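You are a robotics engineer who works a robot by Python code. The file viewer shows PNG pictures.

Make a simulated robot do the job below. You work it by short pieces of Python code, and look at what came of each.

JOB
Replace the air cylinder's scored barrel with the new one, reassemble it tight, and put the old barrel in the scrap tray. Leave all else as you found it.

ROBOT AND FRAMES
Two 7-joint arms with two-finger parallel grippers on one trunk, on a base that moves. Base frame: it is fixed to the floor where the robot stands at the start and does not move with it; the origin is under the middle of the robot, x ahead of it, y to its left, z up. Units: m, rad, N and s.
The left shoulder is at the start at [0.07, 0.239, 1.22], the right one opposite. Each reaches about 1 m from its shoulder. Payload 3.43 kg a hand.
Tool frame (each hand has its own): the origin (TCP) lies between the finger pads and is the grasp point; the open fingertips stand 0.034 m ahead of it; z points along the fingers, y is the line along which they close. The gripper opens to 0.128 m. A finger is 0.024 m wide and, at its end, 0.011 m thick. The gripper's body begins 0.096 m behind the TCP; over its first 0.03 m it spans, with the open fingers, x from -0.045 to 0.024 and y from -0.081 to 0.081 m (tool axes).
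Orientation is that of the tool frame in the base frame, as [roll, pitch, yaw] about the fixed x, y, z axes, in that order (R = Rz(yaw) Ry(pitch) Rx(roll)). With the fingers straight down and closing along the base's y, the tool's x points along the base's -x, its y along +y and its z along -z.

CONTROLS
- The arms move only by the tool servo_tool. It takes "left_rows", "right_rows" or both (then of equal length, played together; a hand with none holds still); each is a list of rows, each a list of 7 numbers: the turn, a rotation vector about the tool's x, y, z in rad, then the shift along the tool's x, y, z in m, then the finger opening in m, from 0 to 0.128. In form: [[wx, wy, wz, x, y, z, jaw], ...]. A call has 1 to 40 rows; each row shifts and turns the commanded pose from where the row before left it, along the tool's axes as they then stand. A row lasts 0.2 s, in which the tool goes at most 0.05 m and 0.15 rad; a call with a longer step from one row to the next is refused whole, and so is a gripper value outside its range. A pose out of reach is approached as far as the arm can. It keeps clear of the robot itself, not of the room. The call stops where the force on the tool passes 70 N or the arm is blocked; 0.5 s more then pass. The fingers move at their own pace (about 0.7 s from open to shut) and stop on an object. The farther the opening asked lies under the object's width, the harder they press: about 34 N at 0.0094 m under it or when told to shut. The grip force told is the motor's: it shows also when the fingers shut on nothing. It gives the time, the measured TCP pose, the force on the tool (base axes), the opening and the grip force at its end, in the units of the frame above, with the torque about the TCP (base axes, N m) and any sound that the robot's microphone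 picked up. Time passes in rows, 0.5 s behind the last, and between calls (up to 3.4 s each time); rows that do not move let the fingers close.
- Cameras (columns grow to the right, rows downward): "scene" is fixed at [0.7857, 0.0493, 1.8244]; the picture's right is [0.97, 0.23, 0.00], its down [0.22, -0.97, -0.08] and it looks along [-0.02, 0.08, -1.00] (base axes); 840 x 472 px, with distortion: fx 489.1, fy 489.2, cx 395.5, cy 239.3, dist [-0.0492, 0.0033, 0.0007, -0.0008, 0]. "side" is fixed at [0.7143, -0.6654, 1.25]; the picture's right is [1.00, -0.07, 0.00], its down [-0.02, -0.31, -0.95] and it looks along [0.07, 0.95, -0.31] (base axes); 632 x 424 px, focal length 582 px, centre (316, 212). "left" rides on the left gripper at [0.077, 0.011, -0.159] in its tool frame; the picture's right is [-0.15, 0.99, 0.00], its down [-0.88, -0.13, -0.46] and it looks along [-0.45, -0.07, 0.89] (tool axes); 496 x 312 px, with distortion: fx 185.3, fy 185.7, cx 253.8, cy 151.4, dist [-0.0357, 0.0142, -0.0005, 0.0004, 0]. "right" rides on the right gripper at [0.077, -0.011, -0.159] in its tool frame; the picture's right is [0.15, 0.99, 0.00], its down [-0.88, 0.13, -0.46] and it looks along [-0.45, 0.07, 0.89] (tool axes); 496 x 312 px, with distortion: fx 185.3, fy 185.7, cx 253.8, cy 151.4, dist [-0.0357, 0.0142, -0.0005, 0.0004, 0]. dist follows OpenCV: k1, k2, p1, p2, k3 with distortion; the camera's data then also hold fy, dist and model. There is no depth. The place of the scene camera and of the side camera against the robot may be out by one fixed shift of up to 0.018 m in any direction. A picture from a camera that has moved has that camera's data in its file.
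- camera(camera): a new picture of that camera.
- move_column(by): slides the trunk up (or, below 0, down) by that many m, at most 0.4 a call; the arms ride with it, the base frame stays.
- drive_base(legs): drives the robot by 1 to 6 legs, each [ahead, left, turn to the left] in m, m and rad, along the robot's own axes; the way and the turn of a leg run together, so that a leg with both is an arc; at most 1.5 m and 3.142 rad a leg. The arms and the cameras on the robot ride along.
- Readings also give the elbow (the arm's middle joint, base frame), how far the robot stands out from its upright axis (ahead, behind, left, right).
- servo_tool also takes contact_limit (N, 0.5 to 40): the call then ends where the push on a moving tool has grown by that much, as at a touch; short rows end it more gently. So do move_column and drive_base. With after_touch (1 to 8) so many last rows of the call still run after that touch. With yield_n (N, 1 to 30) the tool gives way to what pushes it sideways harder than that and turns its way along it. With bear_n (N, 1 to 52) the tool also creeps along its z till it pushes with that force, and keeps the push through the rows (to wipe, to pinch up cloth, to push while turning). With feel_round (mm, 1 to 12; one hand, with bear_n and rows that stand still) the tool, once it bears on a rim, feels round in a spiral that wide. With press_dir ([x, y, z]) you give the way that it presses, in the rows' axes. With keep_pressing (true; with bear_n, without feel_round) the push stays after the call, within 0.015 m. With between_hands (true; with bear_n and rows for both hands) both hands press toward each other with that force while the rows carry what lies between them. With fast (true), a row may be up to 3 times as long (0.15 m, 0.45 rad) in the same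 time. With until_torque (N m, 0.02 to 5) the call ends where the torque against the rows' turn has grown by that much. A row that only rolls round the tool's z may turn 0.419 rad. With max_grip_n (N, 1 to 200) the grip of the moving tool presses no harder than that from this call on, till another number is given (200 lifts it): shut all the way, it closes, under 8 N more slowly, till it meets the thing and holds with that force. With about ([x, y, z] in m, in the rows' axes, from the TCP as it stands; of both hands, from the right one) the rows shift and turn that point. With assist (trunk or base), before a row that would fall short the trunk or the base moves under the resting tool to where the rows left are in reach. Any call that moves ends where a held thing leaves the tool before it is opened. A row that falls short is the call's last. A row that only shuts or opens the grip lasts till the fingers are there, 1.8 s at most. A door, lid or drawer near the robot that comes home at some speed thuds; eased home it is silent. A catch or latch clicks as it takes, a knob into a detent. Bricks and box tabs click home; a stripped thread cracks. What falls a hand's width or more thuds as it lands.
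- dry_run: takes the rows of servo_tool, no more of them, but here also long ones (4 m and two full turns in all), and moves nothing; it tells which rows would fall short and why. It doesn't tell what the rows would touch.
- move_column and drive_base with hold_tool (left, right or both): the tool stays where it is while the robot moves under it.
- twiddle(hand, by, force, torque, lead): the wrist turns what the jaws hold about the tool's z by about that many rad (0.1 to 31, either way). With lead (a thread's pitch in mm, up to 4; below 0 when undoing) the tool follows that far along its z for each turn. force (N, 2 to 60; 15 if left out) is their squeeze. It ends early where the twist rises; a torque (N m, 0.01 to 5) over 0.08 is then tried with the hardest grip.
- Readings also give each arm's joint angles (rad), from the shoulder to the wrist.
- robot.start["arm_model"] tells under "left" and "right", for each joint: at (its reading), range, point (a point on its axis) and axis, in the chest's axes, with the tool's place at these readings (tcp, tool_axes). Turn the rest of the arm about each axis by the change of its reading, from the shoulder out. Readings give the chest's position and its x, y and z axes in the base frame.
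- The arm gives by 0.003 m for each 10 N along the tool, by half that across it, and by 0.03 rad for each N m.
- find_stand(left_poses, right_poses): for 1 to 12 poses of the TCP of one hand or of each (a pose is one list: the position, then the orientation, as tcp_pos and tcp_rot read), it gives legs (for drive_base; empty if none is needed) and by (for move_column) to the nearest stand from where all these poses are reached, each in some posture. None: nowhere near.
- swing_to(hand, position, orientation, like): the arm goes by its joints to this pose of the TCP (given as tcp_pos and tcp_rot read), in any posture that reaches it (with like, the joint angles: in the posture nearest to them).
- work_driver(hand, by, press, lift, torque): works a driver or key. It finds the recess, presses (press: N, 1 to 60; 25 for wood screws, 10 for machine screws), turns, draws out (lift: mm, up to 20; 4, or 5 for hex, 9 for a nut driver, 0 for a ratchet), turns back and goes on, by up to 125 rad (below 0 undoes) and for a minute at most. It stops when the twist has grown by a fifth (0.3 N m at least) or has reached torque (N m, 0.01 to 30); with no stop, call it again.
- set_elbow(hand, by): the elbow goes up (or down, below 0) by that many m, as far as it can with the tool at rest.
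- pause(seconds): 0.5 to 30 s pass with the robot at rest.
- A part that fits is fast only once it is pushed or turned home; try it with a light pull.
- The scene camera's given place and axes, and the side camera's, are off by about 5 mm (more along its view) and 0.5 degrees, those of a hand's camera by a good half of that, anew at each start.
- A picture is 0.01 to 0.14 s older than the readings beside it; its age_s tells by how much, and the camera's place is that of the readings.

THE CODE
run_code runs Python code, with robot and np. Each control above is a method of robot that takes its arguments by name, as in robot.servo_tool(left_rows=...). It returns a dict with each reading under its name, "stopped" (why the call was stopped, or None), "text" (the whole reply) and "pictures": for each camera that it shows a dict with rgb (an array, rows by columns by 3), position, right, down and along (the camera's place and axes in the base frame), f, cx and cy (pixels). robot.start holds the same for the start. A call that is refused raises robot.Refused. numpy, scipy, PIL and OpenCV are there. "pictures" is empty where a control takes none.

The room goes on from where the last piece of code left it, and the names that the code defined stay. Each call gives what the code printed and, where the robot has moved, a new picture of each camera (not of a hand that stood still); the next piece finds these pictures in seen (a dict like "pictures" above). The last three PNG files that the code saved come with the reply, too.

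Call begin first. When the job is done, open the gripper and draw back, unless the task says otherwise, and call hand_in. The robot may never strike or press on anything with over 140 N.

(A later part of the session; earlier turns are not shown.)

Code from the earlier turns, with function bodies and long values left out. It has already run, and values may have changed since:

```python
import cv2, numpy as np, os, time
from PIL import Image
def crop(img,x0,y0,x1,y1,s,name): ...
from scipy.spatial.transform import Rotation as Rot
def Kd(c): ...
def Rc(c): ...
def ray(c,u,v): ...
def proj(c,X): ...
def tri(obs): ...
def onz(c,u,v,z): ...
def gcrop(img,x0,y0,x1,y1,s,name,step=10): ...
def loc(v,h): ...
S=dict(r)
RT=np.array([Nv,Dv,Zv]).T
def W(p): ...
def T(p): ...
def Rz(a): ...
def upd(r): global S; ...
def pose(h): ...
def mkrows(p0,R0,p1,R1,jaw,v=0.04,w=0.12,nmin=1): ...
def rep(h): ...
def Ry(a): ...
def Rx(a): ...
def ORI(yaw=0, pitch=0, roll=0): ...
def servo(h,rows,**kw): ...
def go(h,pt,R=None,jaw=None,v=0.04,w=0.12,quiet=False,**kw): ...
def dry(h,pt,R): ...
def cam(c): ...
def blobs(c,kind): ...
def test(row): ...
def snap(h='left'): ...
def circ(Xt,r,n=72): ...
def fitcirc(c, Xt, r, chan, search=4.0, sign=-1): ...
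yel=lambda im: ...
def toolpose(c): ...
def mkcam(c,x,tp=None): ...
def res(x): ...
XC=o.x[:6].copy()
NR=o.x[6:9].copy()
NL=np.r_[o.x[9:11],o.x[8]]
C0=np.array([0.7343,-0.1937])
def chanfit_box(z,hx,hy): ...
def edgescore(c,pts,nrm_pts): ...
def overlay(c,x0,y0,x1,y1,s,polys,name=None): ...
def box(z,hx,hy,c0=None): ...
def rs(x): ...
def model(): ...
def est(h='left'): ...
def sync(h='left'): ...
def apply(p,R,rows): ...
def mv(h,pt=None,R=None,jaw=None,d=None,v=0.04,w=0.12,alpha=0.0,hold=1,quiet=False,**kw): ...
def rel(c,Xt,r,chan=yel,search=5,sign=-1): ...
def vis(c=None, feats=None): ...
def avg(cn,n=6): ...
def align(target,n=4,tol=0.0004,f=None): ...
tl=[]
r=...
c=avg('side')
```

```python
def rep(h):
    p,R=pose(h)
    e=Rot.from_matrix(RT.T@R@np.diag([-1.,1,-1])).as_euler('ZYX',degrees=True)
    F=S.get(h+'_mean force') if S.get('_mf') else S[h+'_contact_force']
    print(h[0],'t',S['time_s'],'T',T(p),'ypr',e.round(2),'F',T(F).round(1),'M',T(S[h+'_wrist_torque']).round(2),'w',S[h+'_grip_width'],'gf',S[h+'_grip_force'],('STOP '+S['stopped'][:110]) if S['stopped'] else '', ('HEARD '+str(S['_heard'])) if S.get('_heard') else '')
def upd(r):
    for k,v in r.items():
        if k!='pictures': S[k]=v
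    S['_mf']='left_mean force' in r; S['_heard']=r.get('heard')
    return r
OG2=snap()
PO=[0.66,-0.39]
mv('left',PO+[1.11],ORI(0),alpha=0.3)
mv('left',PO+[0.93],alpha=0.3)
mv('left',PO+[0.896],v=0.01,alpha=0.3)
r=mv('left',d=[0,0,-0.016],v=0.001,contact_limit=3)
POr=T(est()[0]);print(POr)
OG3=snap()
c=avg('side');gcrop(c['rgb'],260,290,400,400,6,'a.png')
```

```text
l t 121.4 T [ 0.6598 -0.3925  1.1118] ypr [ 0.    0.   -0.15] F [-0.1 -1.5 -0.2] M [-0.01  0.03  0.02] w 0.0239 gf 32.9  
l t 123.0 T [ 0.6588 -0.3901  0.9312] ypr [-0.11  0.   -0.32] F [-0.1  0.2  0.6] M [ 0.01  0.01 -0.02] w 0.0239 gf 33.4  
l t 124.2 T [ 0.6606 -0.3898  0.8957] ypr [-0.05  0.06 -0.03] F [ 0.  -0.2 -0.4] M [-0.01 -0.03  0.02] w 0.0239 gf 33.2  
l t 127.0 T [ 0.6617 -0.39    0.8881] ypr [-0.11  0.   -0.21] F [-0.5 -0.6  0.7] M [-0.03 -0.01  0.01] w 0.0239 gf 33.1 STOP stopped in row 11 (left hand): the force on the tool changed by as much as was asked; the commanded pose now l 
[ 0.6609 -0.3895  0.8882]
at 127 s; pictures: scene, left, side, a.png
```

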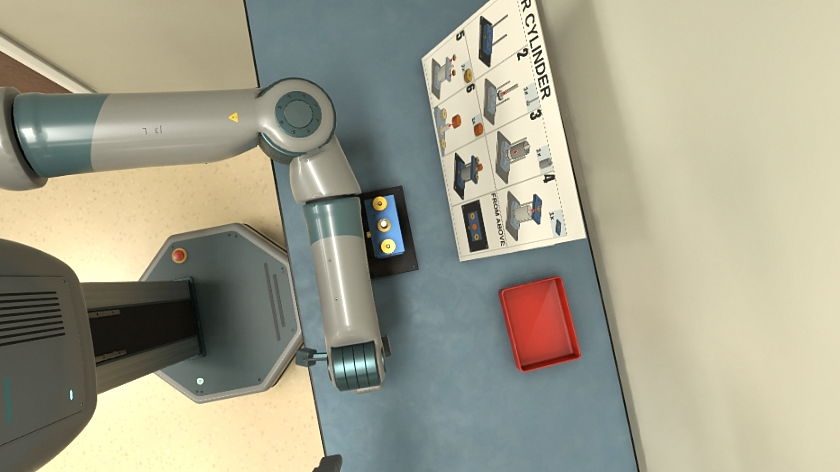

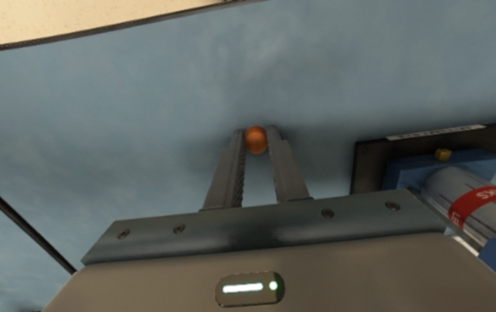

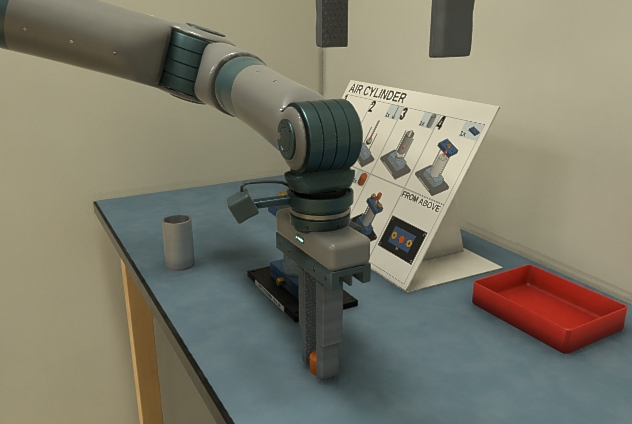

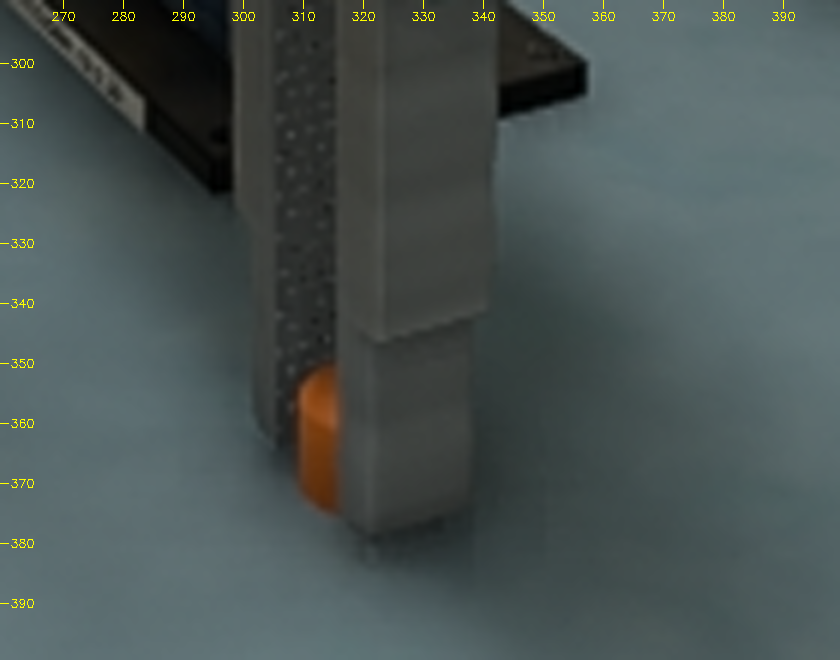

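```python
mv('left',jaw=0.04,hold=4)
OG4=snap()
mv('left',d=[0,0,0.03],v=0.01,alpha=0.3)
mv('left',PO+[1.10],alpha=0.3)
mv('left',[NR[0],NR[1],1.075],ORI(-90),jaw=0.034,alpha=0.3)
mv('left',[NR[0],NR[1],1.055],ORI(-90),alpha=0.3)
align(NR)
c=avg('side');gcrop(c['rgb'],260,150,340,240,9,'a.png')
c=snap();gcrop(c['rgb'],200,50,310,180,7,'b.png')
```

```text
l t 128.3 T [ 0.662  -0.3896  0.8881] ypr [-0.11  0.11 -0.09] F [0.  0.1 0. ] M [ 0.    0.01 -0.01] w 0.0396 gf 0.1  
l t 129.4 T [ 0.6611 -0.392   0.9182] ypr [-0.11  0.   -0.09] F [ 0.7  0.  -0.1] M [ 0.01 -0.03 -0.01] w 0.0396 gf 0.0  
l t 131.0 T [ 0.6607 -0.3907  1.0999] ypr [ 0.    0.11 -0.15] F [ 0.6 -0.1 -1.3] M [-0.04  0.04  0.03] w 0.0396 gf 0.0  
l t 134.2 T [ 0.7347 -0.2297  1.0759] ypr [-90.02  -0.11  -0.09] F [ 0.   0.3 -0.6] M [-0.02  0.01  0.03] w 0.0339 gf 0.0  
l t 135.1 T [ 0.7351 -0.2283  1.0545] ypr [-89.79   0.     0.03] F [-0.   0.4  0.6] M [ 0.   -0.02 -0.03] w 0.0339 gf 0.1  
vis tcp [ 0.7347 -0.2288  1.0545] read [ 0.7348 -0.2285  1.0545] errs [[-0.16, -0.65], [-0.2, -0.01]]
vis tcp [ 0.7347 -0.2304  1.0544] read [ 0.7343 -0.2309  1.0544] errs [[0.51, 0.29], [0.37, 0.65]]
at 136 s; pictures: scene, left, side, a.png, b.png
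```

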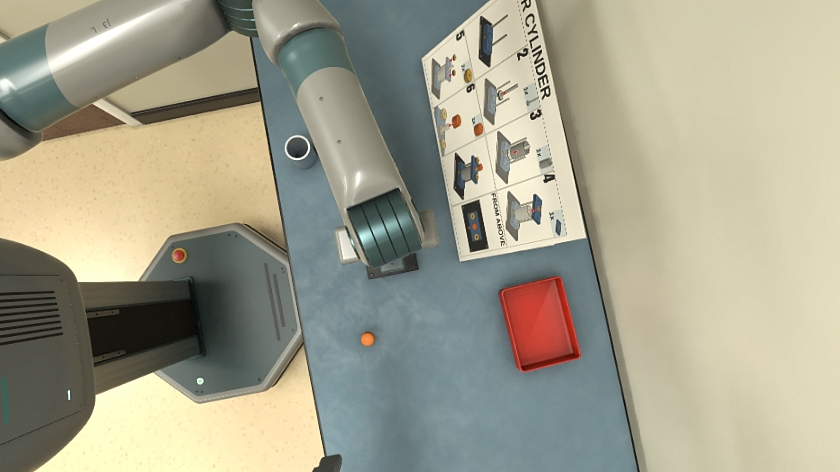

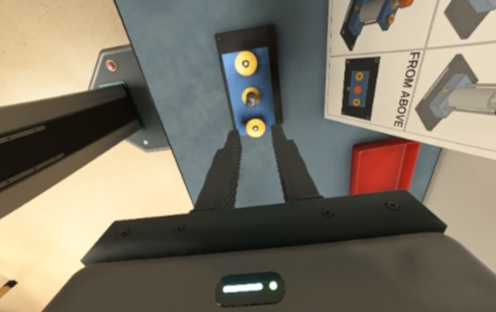

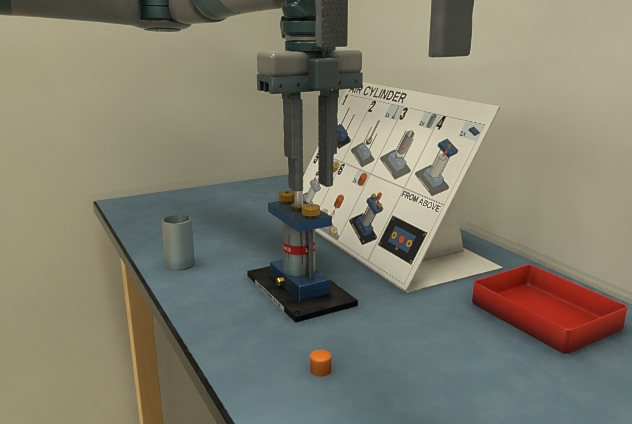

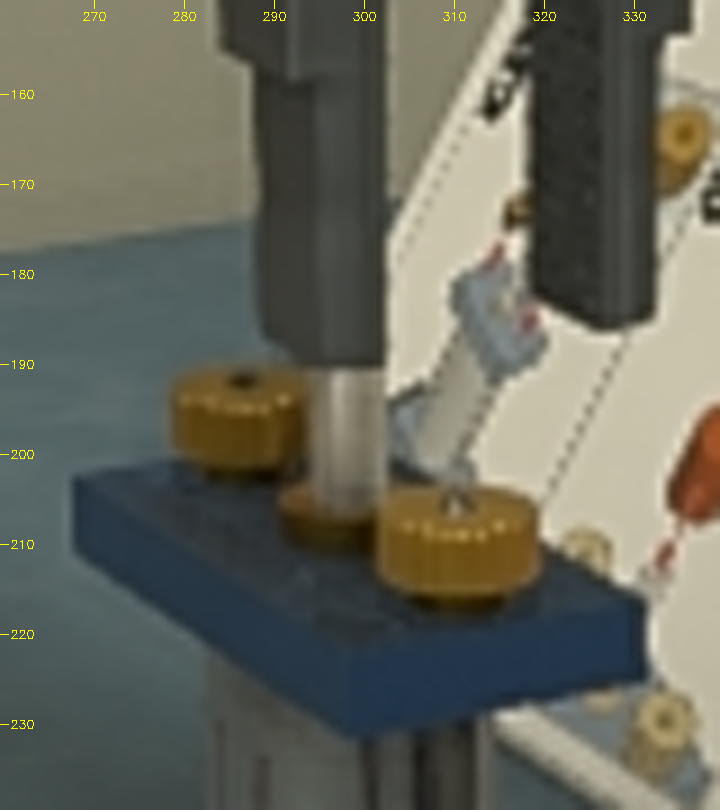

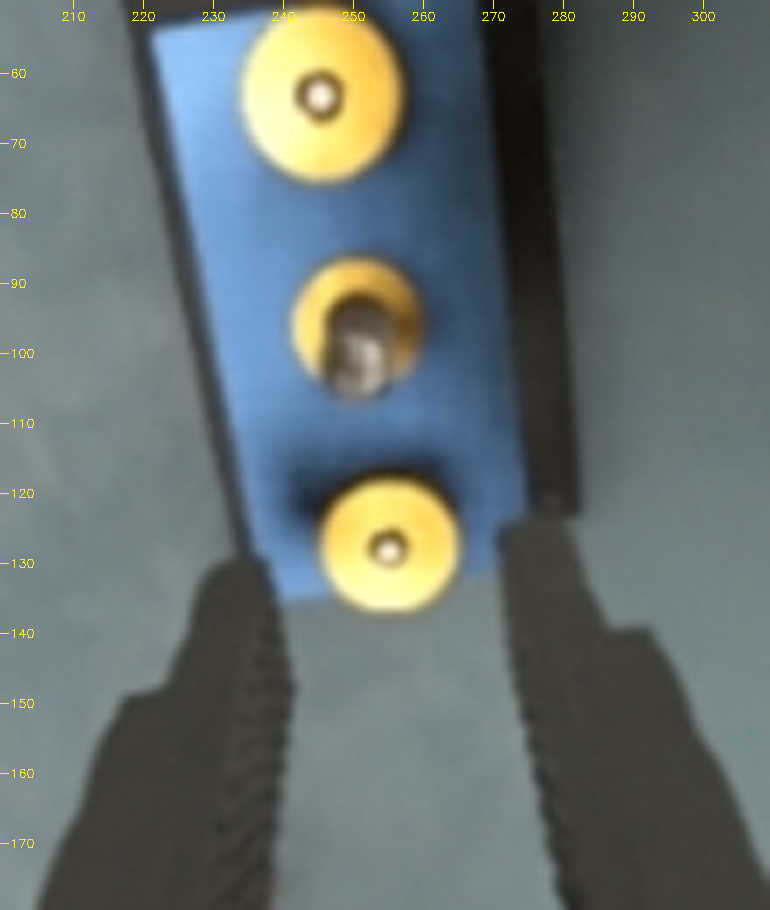

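```python
mv('left',d=[0,0,-0.028],v=0.004,contact_limit=3)
align(NR,feats:=4) if False else align(NR)
r=mv('left',d=[0,0,-0.018],v=0.001,contact_limit=3)
ZCAP=T(est()[0])[2];print(ZCAP)
mv('left',d=[0,0,0.0032],v=0.002)
align(NR)
NG0=snap()
c=avg('side');gcrop(c['rgb'],260,150,340,240,9,'a.png')
gcrop(NG0['rgb'],200,50,310,180,7,'b.png')
```

```text
l t 137.7 T [ 0.7355 -0.2328  1.0263] ypr [-89.79   0.     0.03] F [ 0.6 -0.2 -0.6] M [-0.02 -0.    0.  ] w 0.0339 gf 0.0  
vis tcp [ 0.735  -0.2328  1.0265] read [ 0.735  -0.2324  1.0265] errs [[0.16, -0.54], [-0.05, -0.18]]
vis tcp [ 0.7346 -0.2303  1.0256] read [ 0.7339 -0.2307  1.0256] errs [[0.72, 0.04], [0.58, 0.67]]
l t 142.5 T [ 0.7354 -0.2304  1.0127] ypr [-89.79   0.     0.03] F [ 0.3 -0.3 -0.4] M [ 0.02 -0.01 -0.01] w 0.0339 gf 0.1 STOP stopped in row 18 (left hand): the force on the tool changed by as much as was asked; the commanded pose now l 
1.0120214011308013
l t 143.3 T [ 0.7338 -0.2301  1.0148] ypr [-89.79   0.     0.03] F [-1.1 -0.3  0. ] M [-0.02  0.02  0.03] w 0.0339 gf 0.1  
vis tcp [ 0.7336 -0.2301  1.0154] read [ 0.7336 -0.2308  1.0154] errs [[0.17, 0.67], [-0.18, 0.68]]
vis tcp [ 0.7348 -0.2315  1.0154] read [ 0.735  -0.2317  1.0154] errs [[-0.05, -0.09], [-0.29, 0.46]]
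vis tcp [ 0.7338 -0.2307  1.0152] read [ 0.7341 -0.2312  1.0152] errs [[-0.08, 0.23], [-0.41, 0.7]]
vis tcp [ 0.7338 -0.2305  1.0154] read [ 0.7342 -0.2311  1.0154] errs [[-0.26, 0.33], [-0.54, 0.81]]
vis tcp [ 0.7353 -0.2302  1.0153] read [ 0.7358 -0.2303  1.0153] errs [[-0.44, 0.0], [-0.55, 0.06]]
at 146 s; pictures: scene, left, side, a.png, b.png
```

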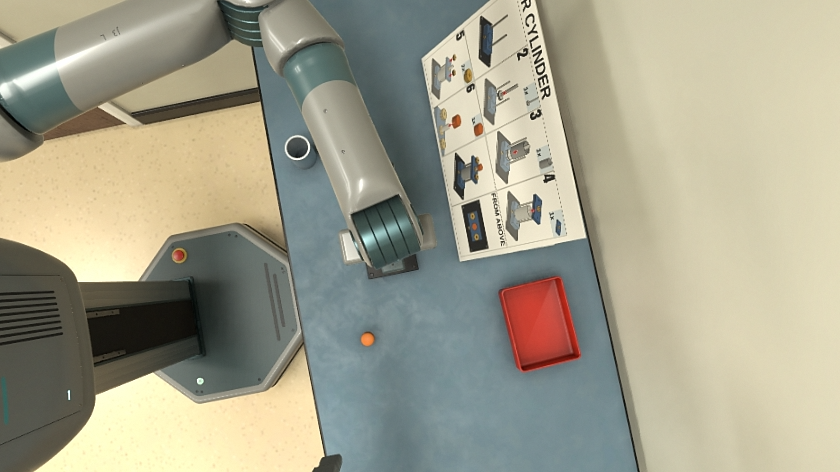

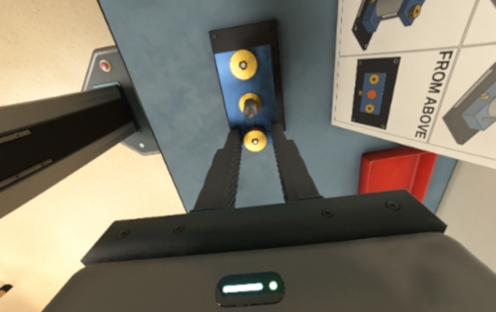

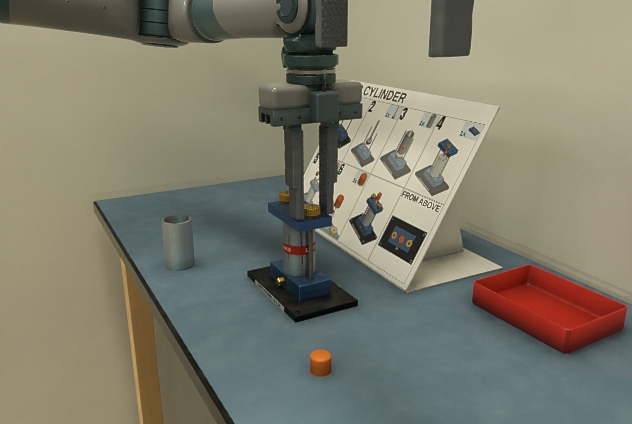

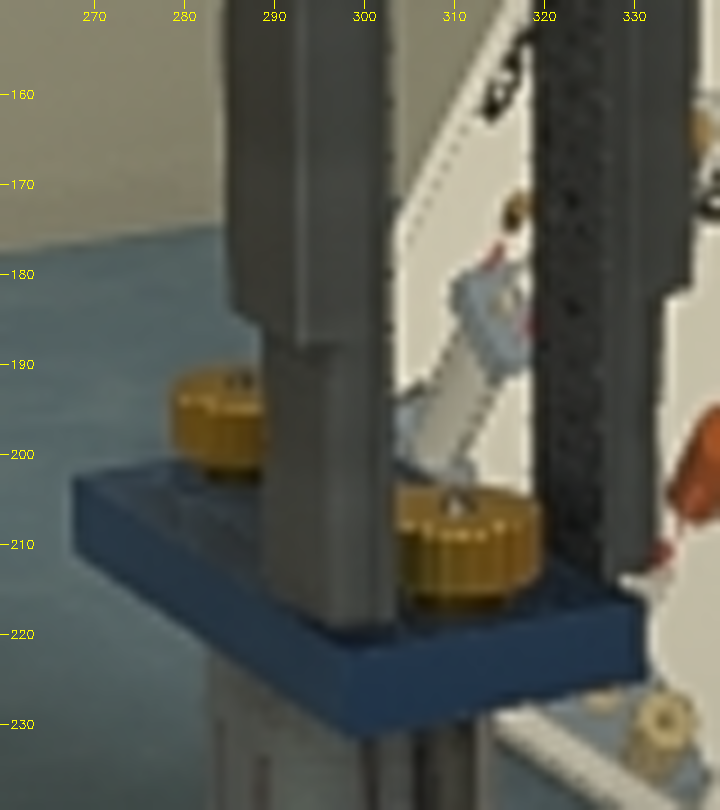

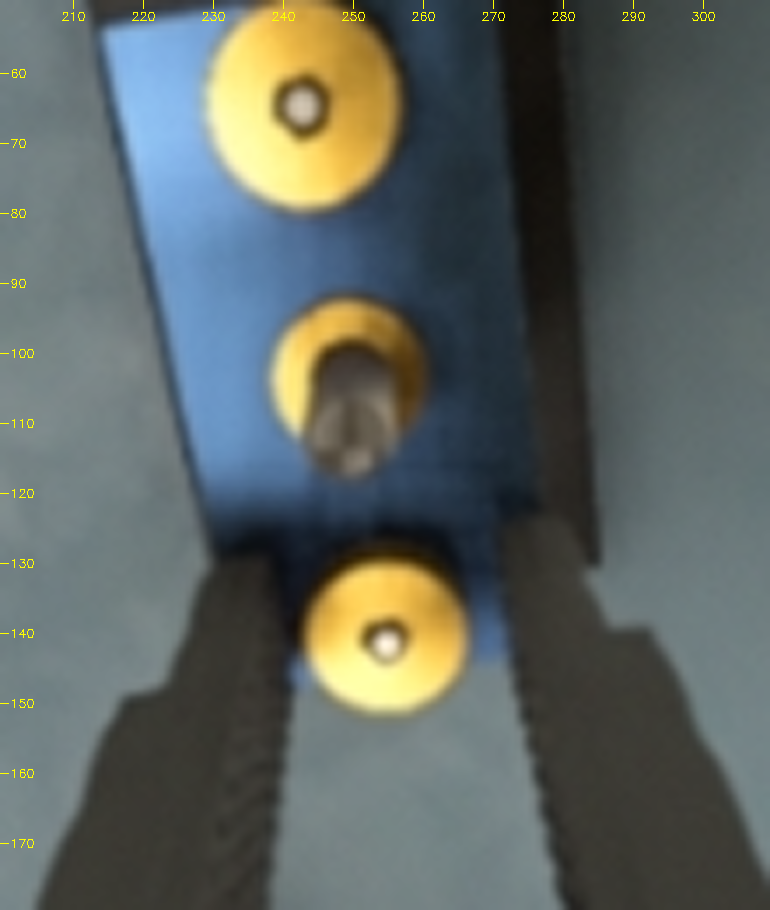

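```python
mv('left',d=[-0.0004,0,0],quiet=True)
r=mv('left',jaw=0.0,hold=5,max_grip_n=60)
YAW=-90
for k in range(12):
    YAW+=1.5 if k<8 else 5
    r=mv('left',R=ORI(YAW),hold=3)
    if r['stopped'] or abs(S['left_wrist_torque'][2])>1.2: break
c=snap();gcrop(c['rgb'],200,50,310,180,7,'b.png')
```

```text
l t 148.1 T [ 0.7353 -0.2304  1.0153] ypr [-89.79   0.     0.03] F [-1.   1.7  0.2] M [ 0.04 -0.02  0.01] w 0.0234 gf 34.1  
l t 149.4 T [ 0.7352 -0.2303  1.0153] ypr [-89.39  -0.11   0.15] F [-0.5 -0.2 -0.1] M [-0.    0.17 -0.26] w 0.0234 gf 34.9  
l t 150.3 T [ 0.7353 -0.23    1.0153] ypr [-87.78  -0.06   0.09] F [-1.9 -1.7 -2.7] M [-0.09 -0.01 -0.27] w 0.0239 gf 34.4  
l t 151.2 T [ 0.7353 -0.2298  1.0153] ypr [-86.29   0.06  -0.15] F [-3.8 -0.6 -2.5] M [-0.03 -0.03 -0.28] w 0.0239 gf 33.9  
l t 152.1 T [ 0.7352 -0.2298  1.0154] ypr [-84.63   0.     0.21] F [-4.   0.5  0.2] M [ 0.02  0.12 -0.26] w 0.0239 gf 33.8  
l t 153.0 T [ 0.7352 -0.2295  1.0154] ypr [-82.86   0.17   0.09] F [-3.6  0.4  0.3] M [ 0.05  0.13 -0.26] w 0.0239 gf 33.7  
l t 153.9 T [ 0.7352 -0.2299  1.0154] ypr [-81.65   0.34   0.03] F [-4.   1.6 -0. ] M [ 0.07  0.19 -0.18] w 0.0239 gf 34.0  
l t 154.8 T [ 0.7351 -0.2301  1.0154] ypr [-80.45   0.17   0.26] F [-1.6  1.5 -0.1] M [ 0.02  0.1  -0.19] w 0.0239 gf 34.1  
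l t 155.7 T [ 0.7337 -0.2304  1.0146] ypr [-78.62   0.29  -0.03] F [-1.   1.3  0. ] M [ 0.03  0.03 -0.16] w 0.0235 gf 33.9  
l t 156.6 T [ 0.7335 -0.2301  1.0148] ypr [-73.34  -0.23   0.21] F [-1.5 -0.3  0.1] M [-0.07 -0.05 -0.08] w 0.0231 gf 34.0  
l t 157.5 T [ 0.7336 -0.2305  1.0149] ypr [-68.82   0.06  -0.03] F [-1.2  0.3  0.1] M [ 0.01  0.07 -0.19] w 0.023 gf 34.0  
l t 158.4 T [ 0.7338 -0.2307  1.015 ] ypr [-63.95   0.06  -0.03] F [-3.4  0.3 -0.1] M [ 0.01  0.05 -0.38] w 0.0231 gf 34.2  
l t 159.3 T [ 0.7337 -0.2306  1.015 ] ypr [-59.19   0.06   0.09] F [-3.9 -1.2  0.2] M [-0.03  0.12 -0.39] w 0.0231 gf 34.2
at 159 s; pictures: scene, left, side, b.png
```

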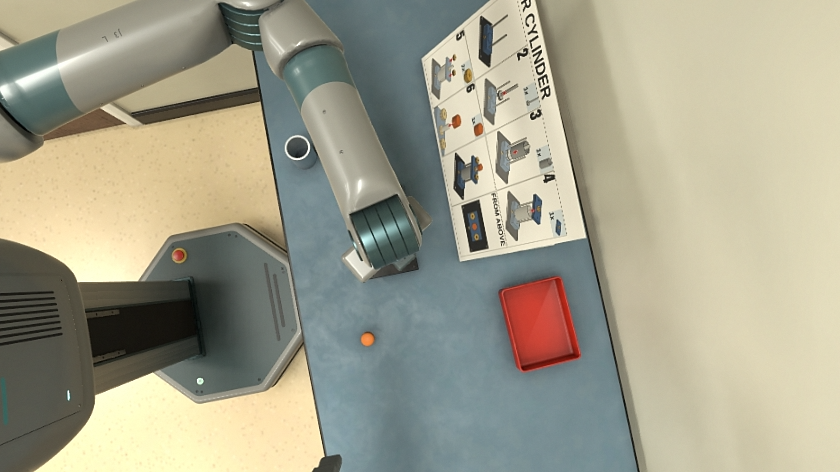

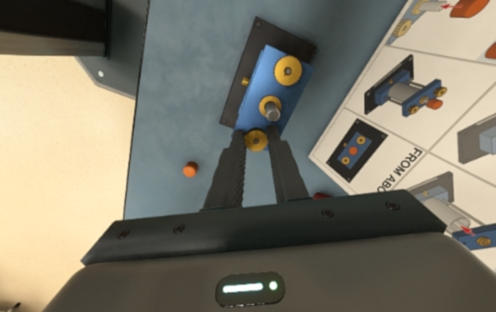

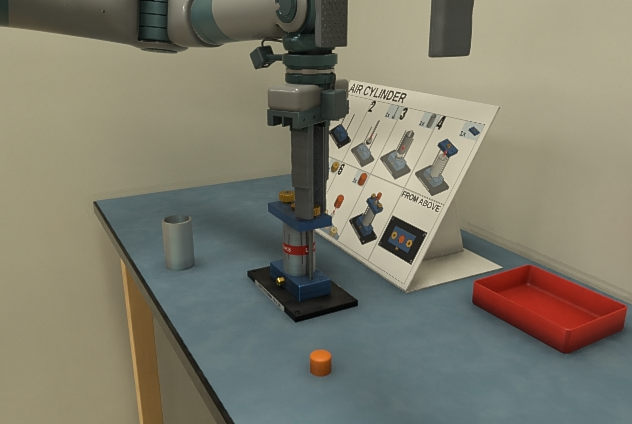

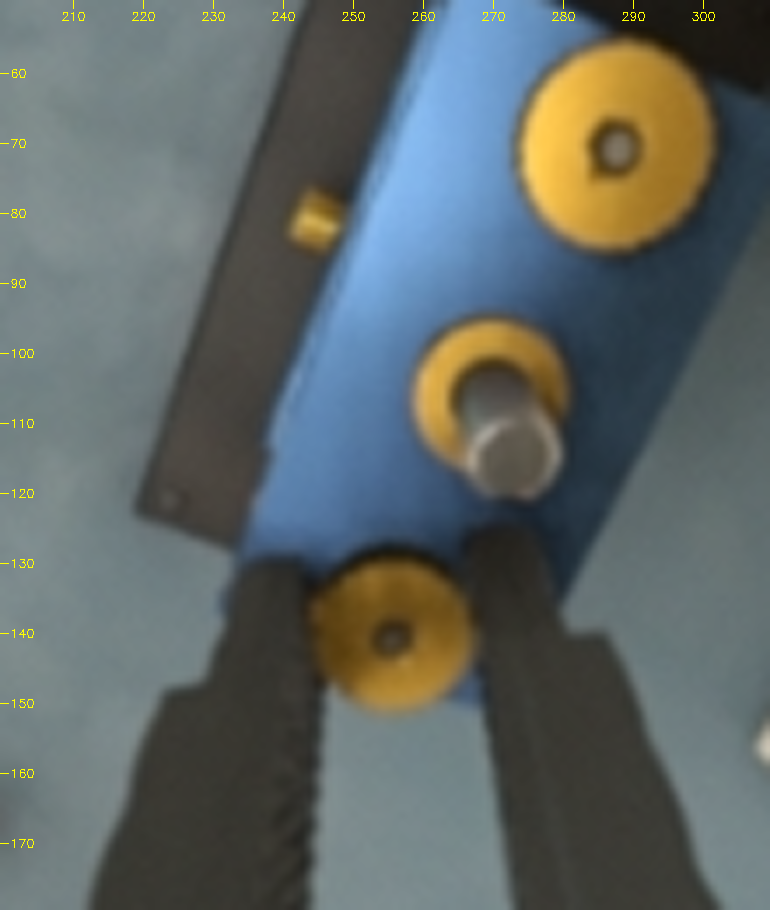

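```python
for k in range(6):
    YAW+=3.5
    r=mv('left',R=ORI(YAW),hold=3)
    if r['stopped'] or abs(S['left_wrist_torque'][2])>1.0: break
c=snap();gcrop(c['rgb'],200,50,310,180,7,'b.png')
```

```text
l t 160.3 T [ 0.7336 -0.2306  1.015 ] ypr [-55.18  -0.23   0.09] F [-2.5 -2.7  0. ] M [-0.08  0.12 -0.32] w 0.0231 gf 34.3  
l t 161.1 T [ 0.7336 -0.2306  1.015 ] ypr [-51.69  -0.29   0.03] F [-1.7 -3.1 -0. ] M [-0.01  0.   -0.25] w 0.0231 gf 34.1  
l t 162.0 T [ 0.7336 -0.2306  1.015 ] ypr [-48.19  -0.11   0.03] F [-1.7 -2.8  0.6] M [ 0.    0.03 -0.22] w 0.0231 gf 33.8  
l t 162.9 T [ 0.7337 -0.2306  1.015 ] ypr [-44.64  -0.11  -0.15] F [-2.1 -2.9  0.3] M [-0.06  0.03 -0.18] w 0.0231 gf 34.4  
l t 163.8 T [ 0.7336 -0.2306  1.015 ] ypr [-41.03  -0.17   0.03] F [-1.5 -2.9  0.2] M [-0.22  0.05 -0.13] w 0.0231 gf 34.1  
l t 164.7 T [ 0.7336 -0.2305  1.0151] ypr [-37.31  -0.17  -0.15] F [-2.6 -2.7 -0.1] M [-0.06  0.06 -0.05] w 0.0231 gf 34.1
at 165 s; pictures: scene, left, side, b.png
```

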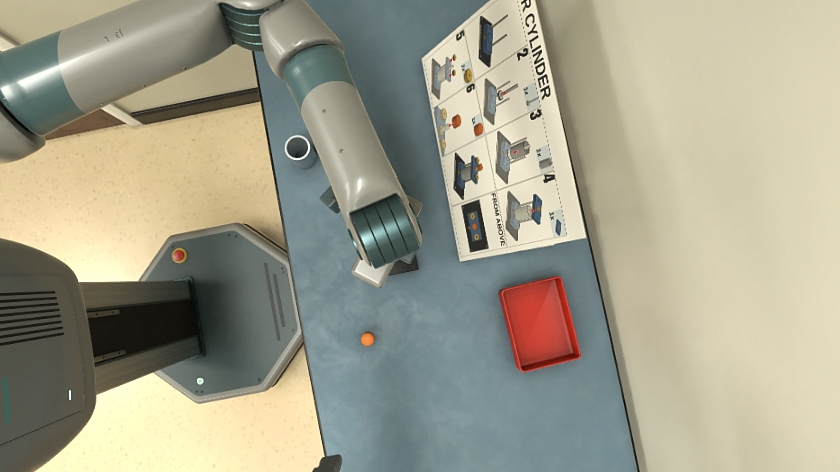

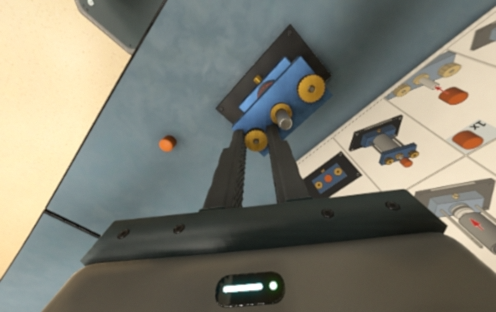

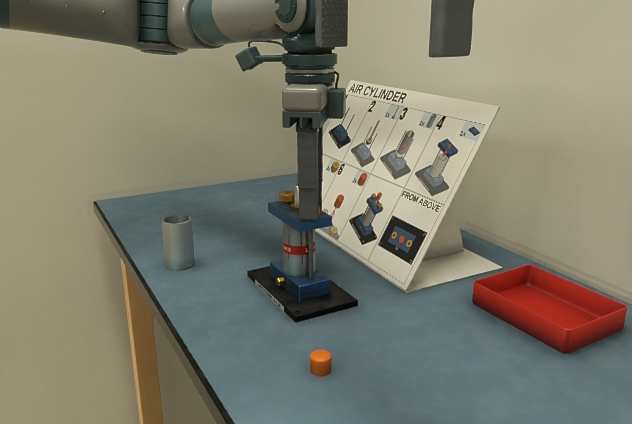

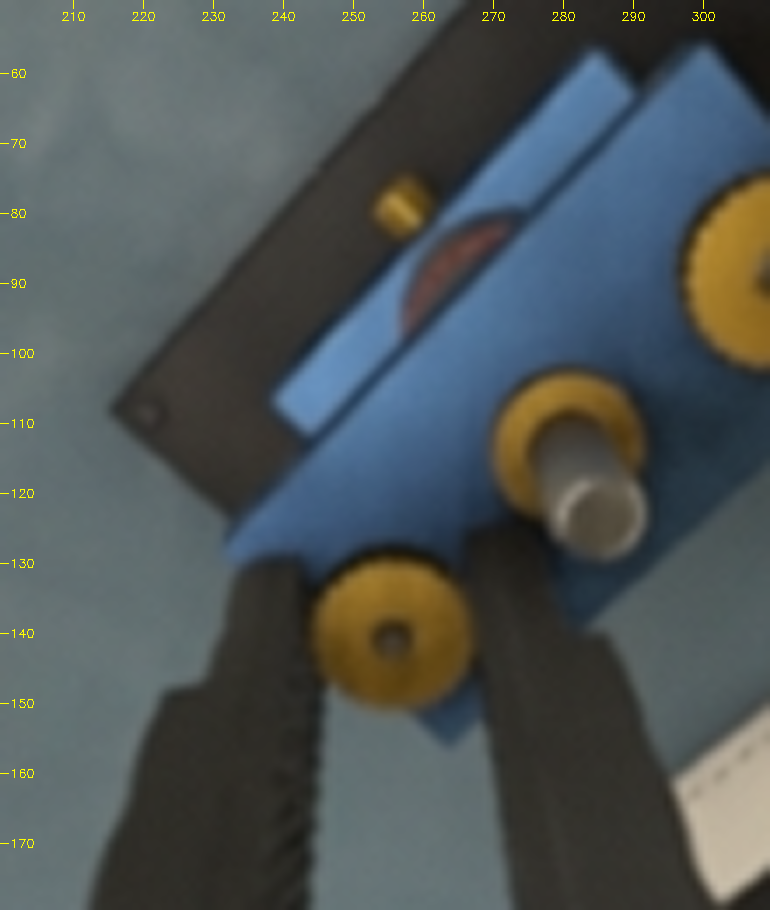

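```python
def align(target,n=5,tol=0.0005,f=None,g=0.7):
    for k in range(n):
        p=(vis if f is None else f)(); e=np.r_[np.array(target[:2])-p[:2],0]
        if np.linalg.norm(e)<tol: return p
        mv('left',d=e*(g if np.linalg.norm(e)<0.002 else 0.9),quiet=True,hold=2)
    return (vis if f is None else f)()
mv('left',jaw=0.029,hold=3)
mv('left',R=ORI(-90),jaw=0.031,w=0.3)
mv('left',d=[0,0,0.05],v=0.015,jaw=0.034)
mv('left',d=np.r_[NL[:2]-NR[:2],0])
align(NL)
z=T(est()[0])[2]
mv('left',d=[0,0,1.03-z],v=0.004,contact_limit=3)
align(NL)
z=T(est()[0])[2]
mv('left',d=[0,0,1.0152-z],v=0.002,contact_limit=3)
align(NL)
NG1=snap();gcrop(NG1['rgb'],200,80,310,200,7,'b.png')
```

```text
l t 166.5 T [ 0.7341 -0.2293  1.0161] ypr [-37.42   0.11   0.38] F [-0.2 -0.2 -0.4] M [-0.01 -0.01  0.01] w 0.0292 gf 0.2  
l t 167.9 T [ 0.7356 -0.2307  1.0155] ypr [-90.36   0.4   -0.03] F [0.2 0.1 0.2] M [0.   0.01 0.  ] w 0.0312 gf 0.1  
l t 169.1 T [ 0.7359 -0.2305  1.0638] ypr [-90.36   0.     0.38] F [0.1 0.1 0.3] M [-0.03 -0.01 -0.01] w 0.0344 gf 0.0  
l t 170.2 T [ 0.7359 -0.1596  1.0667] ypr [-90.36   0.     0.38] F [ 0.5 -0.7  0.4] M [-0.   -0.03  0.01] w 0.0344 gf 0.0  
vis tcp [ 0.7357 -0.1601  1.0658] read [ 0.7348 -0.1606  1.0658] errs [[0.9, 0.33], [0.85, 0.52]]
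vis tcp [ 0.7344 -0.155   1.0654] read [ 0.7337 -0.1545  1.0654] errs [[0.79, -0.51], [0.7, -0.47]]
vis tcp [ 0.734  -0.1561  1.0635] read [ 0.7329 -0.1556  1.0635] errs [[1.21, -0.92], [1.05, -0.1]]
vis tcp [ 0.734  -0.1564  1.0643] read [ 0.7345 -0.1569  1.0643] errs [[-0.55, 0.47], [-0.53, 0.49]]
vis tcp [ 0.7339 -0.1565  1.0643] read [ 0.7344 -0.157   1.0643] errs [[-0.54, 0.43], [-0.49, 0.55]]
vis tcp [ 0.7334 -0.1557  1.0645] read [ 0.7333 -0.1557  1.0645] errs [[0.27, -0.01], [0.07, 0.13]]
l t 176.0 T [ 0.734  -0.1538  1.03  ] ypr [-90.36   0.     0.38] F [ 0.5  0.6 -0.2] M [0.   0.   0.02] w 0.0344 gf 0.1  
vis tcp [ 0.734  -0.1547  1.0305] read [ 0.7344 -0.1539  1.0305] errs [[-0.39, -1.1], [-0.49, -0.61]]
vis tcp [ 0.7344 -0.1575  1.0299] read [ 0.7349 -0.1571  1.0299] errs [[-0.39, -0.72], [-0.54, -0.01]]
vis tcp [ 0.7346 -0.1566  1.0305] read [ 0.7352 -0.1558  1.0305] errs [[-0.54, -1.12], [-0.59, -0.47]]
l t 179.4 T [ 0.7326 -0.1558  1.0166] ypr [-90.36   0.     0.38] F [-0.  -0.3  0. ] M [-0.01 -0.01  0.01] w 0.0344 gf 0.1  
vis tcp [ 0.7338 -0.1568  1.0166] read [ 0.7334 -0.1563  1.0166] errs [[0.38, -0.72], [0.38, -0.19]]
at 179 s; pictures: scene, left, side, b.png
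```

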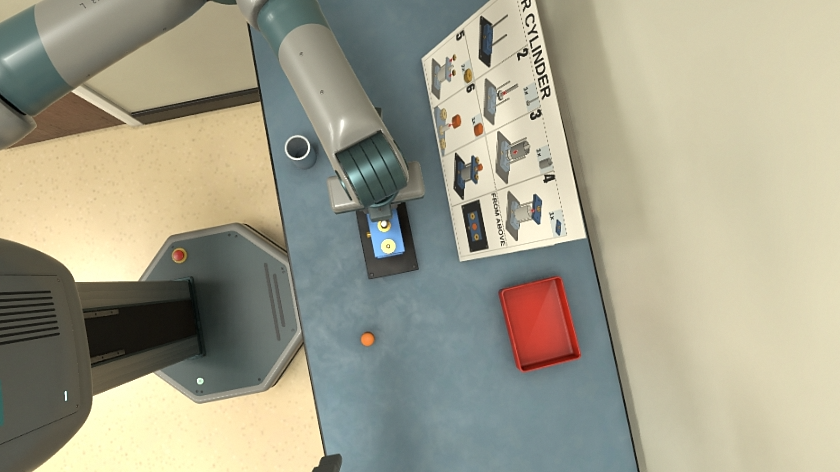

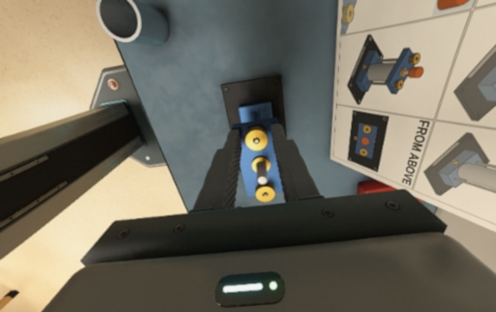

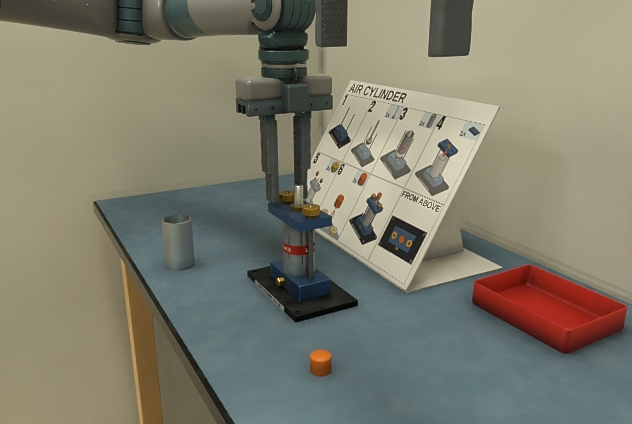

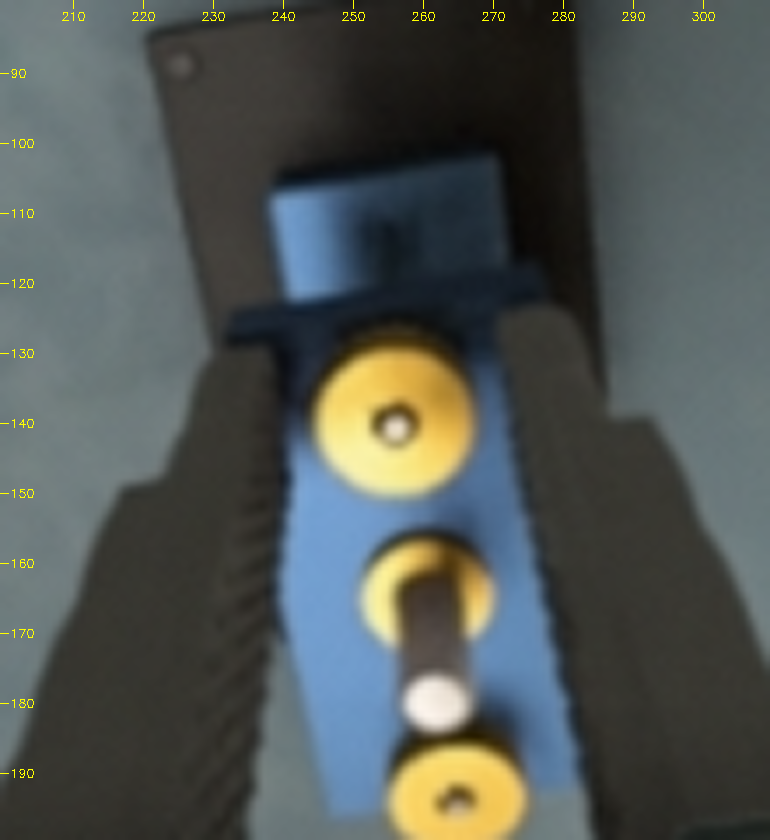

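```python
YAW=-125
mv('left',R=ORI(YAW),jaw=0.031,w=0.3,d=[0,0,-0.0005])
r=mv('left',jaw=0.0,hold=5,max_grip_n=200)
for k in range(24):
    YAW+=3.3
    r=mv('left',R=ORI(YAW),hold=2)
    if r['stopped'] or abs(S['left_wrist_torque'][2])>1.0: break
```

```text
l t 180.5 T [ 0.7335 -0.1561  1.0155] ypr [-125.25    0.06    0.09] F [ 0.2  0.1 -0.2] M [ 0.   -0.02 -0.03] w 0.0312 gf 0.1  
l t 182.0 T [ 0.7338 -0.1563  1.0155] ypr [-125.31    0.23    0.21] F [ 2.5  0.1 -0. ] M [ 0.04  0.06 -0.02] w 0.0235 gf 33.9  
l t 183.2 T [ 0.7338 -0.1563  1.0155] ypr [-122.5     0.34    0.09] F [ 1.1  1.2 -0.1] M [-0.04 -0.05 -0.37] w 0.0235 gf 34.3  
l t 183.9 T [ 0.7337 -0.1564  1.0155] ypr [-119.47    0.52    0.15] F [1.6 3.4 0.3] M [ 0.1  -0.01 -0.34] w 0.0235 gf 34.1  
l t 184.6 T [ 0.7337 -0.1564  1.0155] ypr [-115.97    0.29    0.09] F [ 2.8  3.8 -0.1] M [ 0.12  0.01 -0.34] w 0.0235 gf 33.8  
l t 185.3 T [ 0.7337 -0.1564  1.0155] ypr [-112.48    0.46    0.15] F [ 0.5  3.3 -0.3] M [ 0.03 -0.01 -0.3 ] w 0.0235 gf 33.7  
l t 186.0 T [ 0.7336 -0.1564  1.0155] ypr [-109.33    0.29    0.21] F [1.3 2.6 0.2] M [ 0.17 -0.1  -0.2 ] w 0.0235 gf 34.0  
l t 186.7 T [ 0.7336 -0.1564  1.0155] ypr [-105.77    0.4     0.15] F [-0.1  1.9 -0.3] M [ 0.04 -0.05 -0.17] w 0.0235 gf 33.9  
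l t 187.4 T [ 0.7335 -0.1563  1.0155] ypr [-102.28    0.17    0.21] F [-0.7  1.5  1.6] M [ 0.04 -0.02 -0.16] w 0.0235 gf 33.6  
l t 188.1 T [ 0.7335 -0.1563  1.0155] ypr [-99.07   0.23   0.26] F [-0.9  1.   0. ] M [-0.03 -0.04 -0.06] w 0.0235 gf 34.2  
l t 188.8 T [ 0.7335 -0.1564  1.0155] ypr [-95.69   0.34   0.21] F [-1.2  2.1  0.2] M [-0.01 -0.03 -0.02] w 0.0235 gf 34.3  
l t 189.5 T [ 0.7335 -0.1563  1.0155] ypr [-92.31   0.17   0.26] F [-1.2  1.5  0.3] M [ 0.1  -0.04 -0.02] w 0.0235 gf 34.4  
l t 190.2 T [ 0.7335 -0.1564  1.0155] ypr [-89.04   0.17   0.26] F [-1.1  3.2  0.3] M [ 0.05 -0.07 -0.01] w 0.0235 gf 33.9  
l t 190.9 T [ 0.7335 -0.1564  1.0155] ypr [-85.66   0.34   0.32] F [-0.4  3.4 -0.1] M [ 0.04 -0.01  0.01] w 0.0235 gf 34.2  
l t 191.7 T [ 0.7334 -0.1564  1.0156] ypr [-82.23   0.4    0.26] F [-0.5  3.8  0.3] M [ 0.08 -0.07 -0.05] w 0.0235 gf 33.9  
l t 192.3 T [ 0.7334 -0.1564  1.0156] ypr [-79.3    0.29   0.32] F [-2.   3.9  0.8] M [ 0.21 -0.06  0.01] w 0.0235 gf 34.4  
l t 193.0 T [ 0.7334 -0.1565  1.0156] ypr [-75.81   0.34   0.38] F [-0.3  3.9  1.5] M [ 0.06 -0.05  0.  ] w 0.0235 gf 34.1  
l t 193.7 T [ 0.7334 -0.1564  1.0156] ypr [-72.54   0.23   0.21] F [0.  3.1 0.7] M [ 0.19 -0.06 -0.01] w 0.0235 gf 34.6  
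l t 194.4 T [ 0.7334 -0.1565  1.0156] ypr [-69.1    0.29   0.26] F [-0.4  3.1 -0.4] M [ 0.05 -0.09 -0.02] w 0.0235 gf 34.0  
l t 195.1 T [ 0.7334 -0.1565  1.0156] ypr [-66.13   0.23   0.32] F [-0.7  2.8  0.2] M [ 0.2  -0.08 -0.02] w 0.0235 gf 34.5  
l t 195.8 T [ 0.7334 -0.1565  1.0156] ypr [-62.75   0.06   0.15] F [-0.1  1.8  0.4] M [ 0.17 -0.1  -0.02] w 0.0235 gf 34.0  
l t 196.5 T [ 0.7334 -0.1565  1.0156] ypr [-59.25   0.34   0.21] F [-0.9  2.6 -0.1] M [ 0.04 -0.02  0.01] w 0.0235 gf 34.1  
l t 197.5 T [ 0.7332 -0.1565  1.0156] ypr [-55.81   0.17   0.38] F [ 0.   3.4 -0.3] M [-0.01  0.19  0.  ] w 0.0235 gf 34.0  
l t 198.1 T [ 0.7333 -0.1566  1.0156] ypr [-52.78   0.29   0.21] F [0.1 3.1 1.1] M [-0.08  0.07 -0.04] w 0.0235 gf 33.7  
l t 198.8 T [ 0.7332 -0.1565  1.0156] ypr [-49.4   -0.06   0.21] F [0.2 2.2 1.3] M [ 0.02  0.17 -0.04] w 0.0235 gf 33.8  
l t 199.5 T [ 0.7332 -0.1565  1.0156] ypr [-46.13   0.11   0.26] F [-0.4  2.3  2.3] M [-0.09  0.03 -0.02] w 0.0235 gf 33.9
at 200 s; pictures: scene, left, side
```

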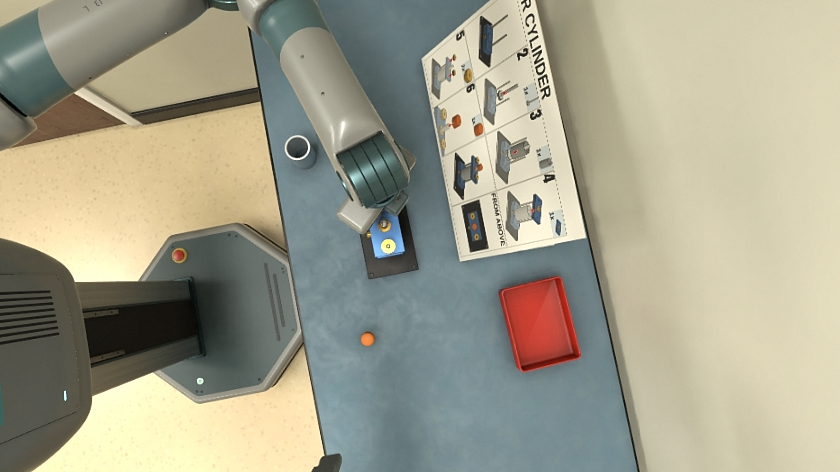

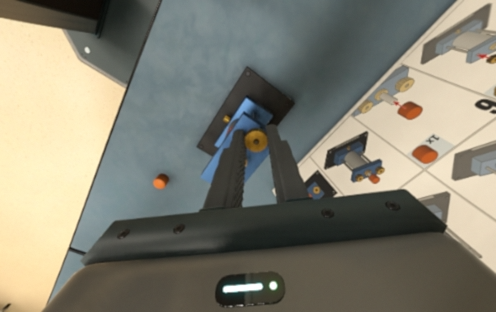

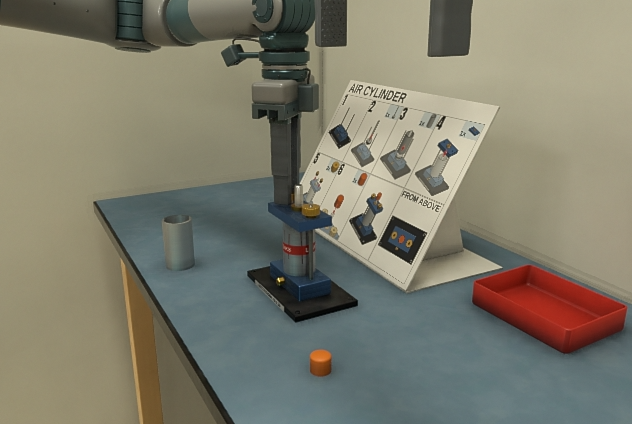

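```python
BUSH=np.r_[C0,0.9865]
def nutz(c,X,zg):
    # height of a nut top on the vertical through X, the tool's place taken from the bushing
    cc=mkcam(c,XC)
    uv,dr,s=fitcirc(cc,np.r_[X[:2],zg],0.012,yel,4)
    return uv,dr
def stroke(sgn=1,a0=-140,a1=-40,dz=0.0,grip=15,op=0.031,quiet=True,**kw):
    s,e=(a0,a1) if sgn>0 else (a1,a0)
    mv('left',jaw=op,hold=2,quiet=True)
    r=mv('left',R=ORI(s),w=0.35,quiet=True,hold=1)
    if r['stopped']: rep('left'); return r
    mv('left',jaw=0.0,hold=3,max_grip_n=grip,quiet=True)
    r=mv('left',R=ORI(e),d=[0,0,dz],w=0.2,hold=2,quiet=quiet,**kw)
    return r
def look(X,name=None):
    mv('left',jaw=0.031,hold=2,quiet=True); mv('left',R=ORI(-90),w=0.35,quiet=True,hold=2)
    c=snap(); s=avg('side',4)
    return c,s
L0=look(NL)
for k in range(7):
    r=stroke(1,dz=0.00028,quiet=False)
    if r['stopped'] or abs(S['left_contact_force'][2])>10: break
L1=look(NL)
def pair(Ls,name='a.png'):
    Image.fromarray(np.vstack([np.hstack([cv2.resize(c['rgb'][115:205,225:290],None,fx=6,fy=6,interpolation=cv2.INTER_CUBIC) for c,s in Ls]),np.hstack([cv2.resize(s['rgb'][170:230,262:327],None,fx=6,fy=6,interpolation=cv2.INTER_CUBIC) for c,s in Ls])])).save(name)
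pair([L0,L1])
for c,s in [L0,L1]:
    print(T(toolpose(c)[0]),rel(c,NL,0.012),rel(c,NR,0.012))
```

```text
l t 207.5 T [ 0.7339 -0.1566  1.0153] ypr [-40.11  -0.11   0.44] F [2.5 1.  1.7] M [-0.01 -0.09 -0.04] w 0.0238 gf 13.1  
l t 214.0 T [ 0.7358 -0.1578  1.0141] ypr [-40.34   0.11   0.32] F [-0.8  1.7 -0.1] M [ 0.04 -0.01  0.  ] w 0.0243 gf 12.9  
l t 220.6 T [ 0.736  -0.1565  1.0156] ypr [-40.     0.06   0.38] F [1.5 1.2 2.2] M [-0.03 -0.03 -0.04] w 0.024 gf 12.7  
l t 226.9 T [ 0.7339 -0.1566  1.0163] ypr [-40.29  -0.06   0.38] F [-0.3  2.   2. ] M [0.05 0.04 0.  ] w 0.0237 gf 13.1  
l t 233.7 T [ 0.7339 -0.1569  1.0146] ypr [-40.06   0.     0.26] F [-3.1  1.9  0.2] M [-0.04  0.1  -0.02] w 0.0245 gf 13.3  
l t 240.0 T [ 0.7348 -0.1568  1.0162] ypr [-40.74   0.     0.32] F [-0.8  3.9  2.5] M [ 0.04  0.07 -0.05] w 0.0243 gf 12.9  
l t 247.1 T [ 0.7338 -0.1564  1.015 ] ypr [-40.23   0.11   0.44] F [0.9 3.3 3.1] M [ 0.03 -0.07 -0.02] w 0.0235 gf 13.0  
[ 0.7341 -0.1561  1.013 ] (array([ 0.7343, -0.1557,  0.9957]), np.float64(-0.06283802011440826), np.float64(8.062640485827254)) (array([ 0.7343, -0.2284,  0.9957]), np.float64(0.006472237736279105), np.float64(8.048250894769083))
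[ 0.7351 -0.1567  1.0155] (array([ 0.7345, -0.1577,  0.9957]), np.float64(0.10077407594438695), np.float64(8.162091370090792)) (array([ 0.7346, -0.2303,  0.9957]), np.float64(0.06020584963836581), np.float64(8.2101238109593))
at 250 s; pictures: scene, left, side, a.png
```

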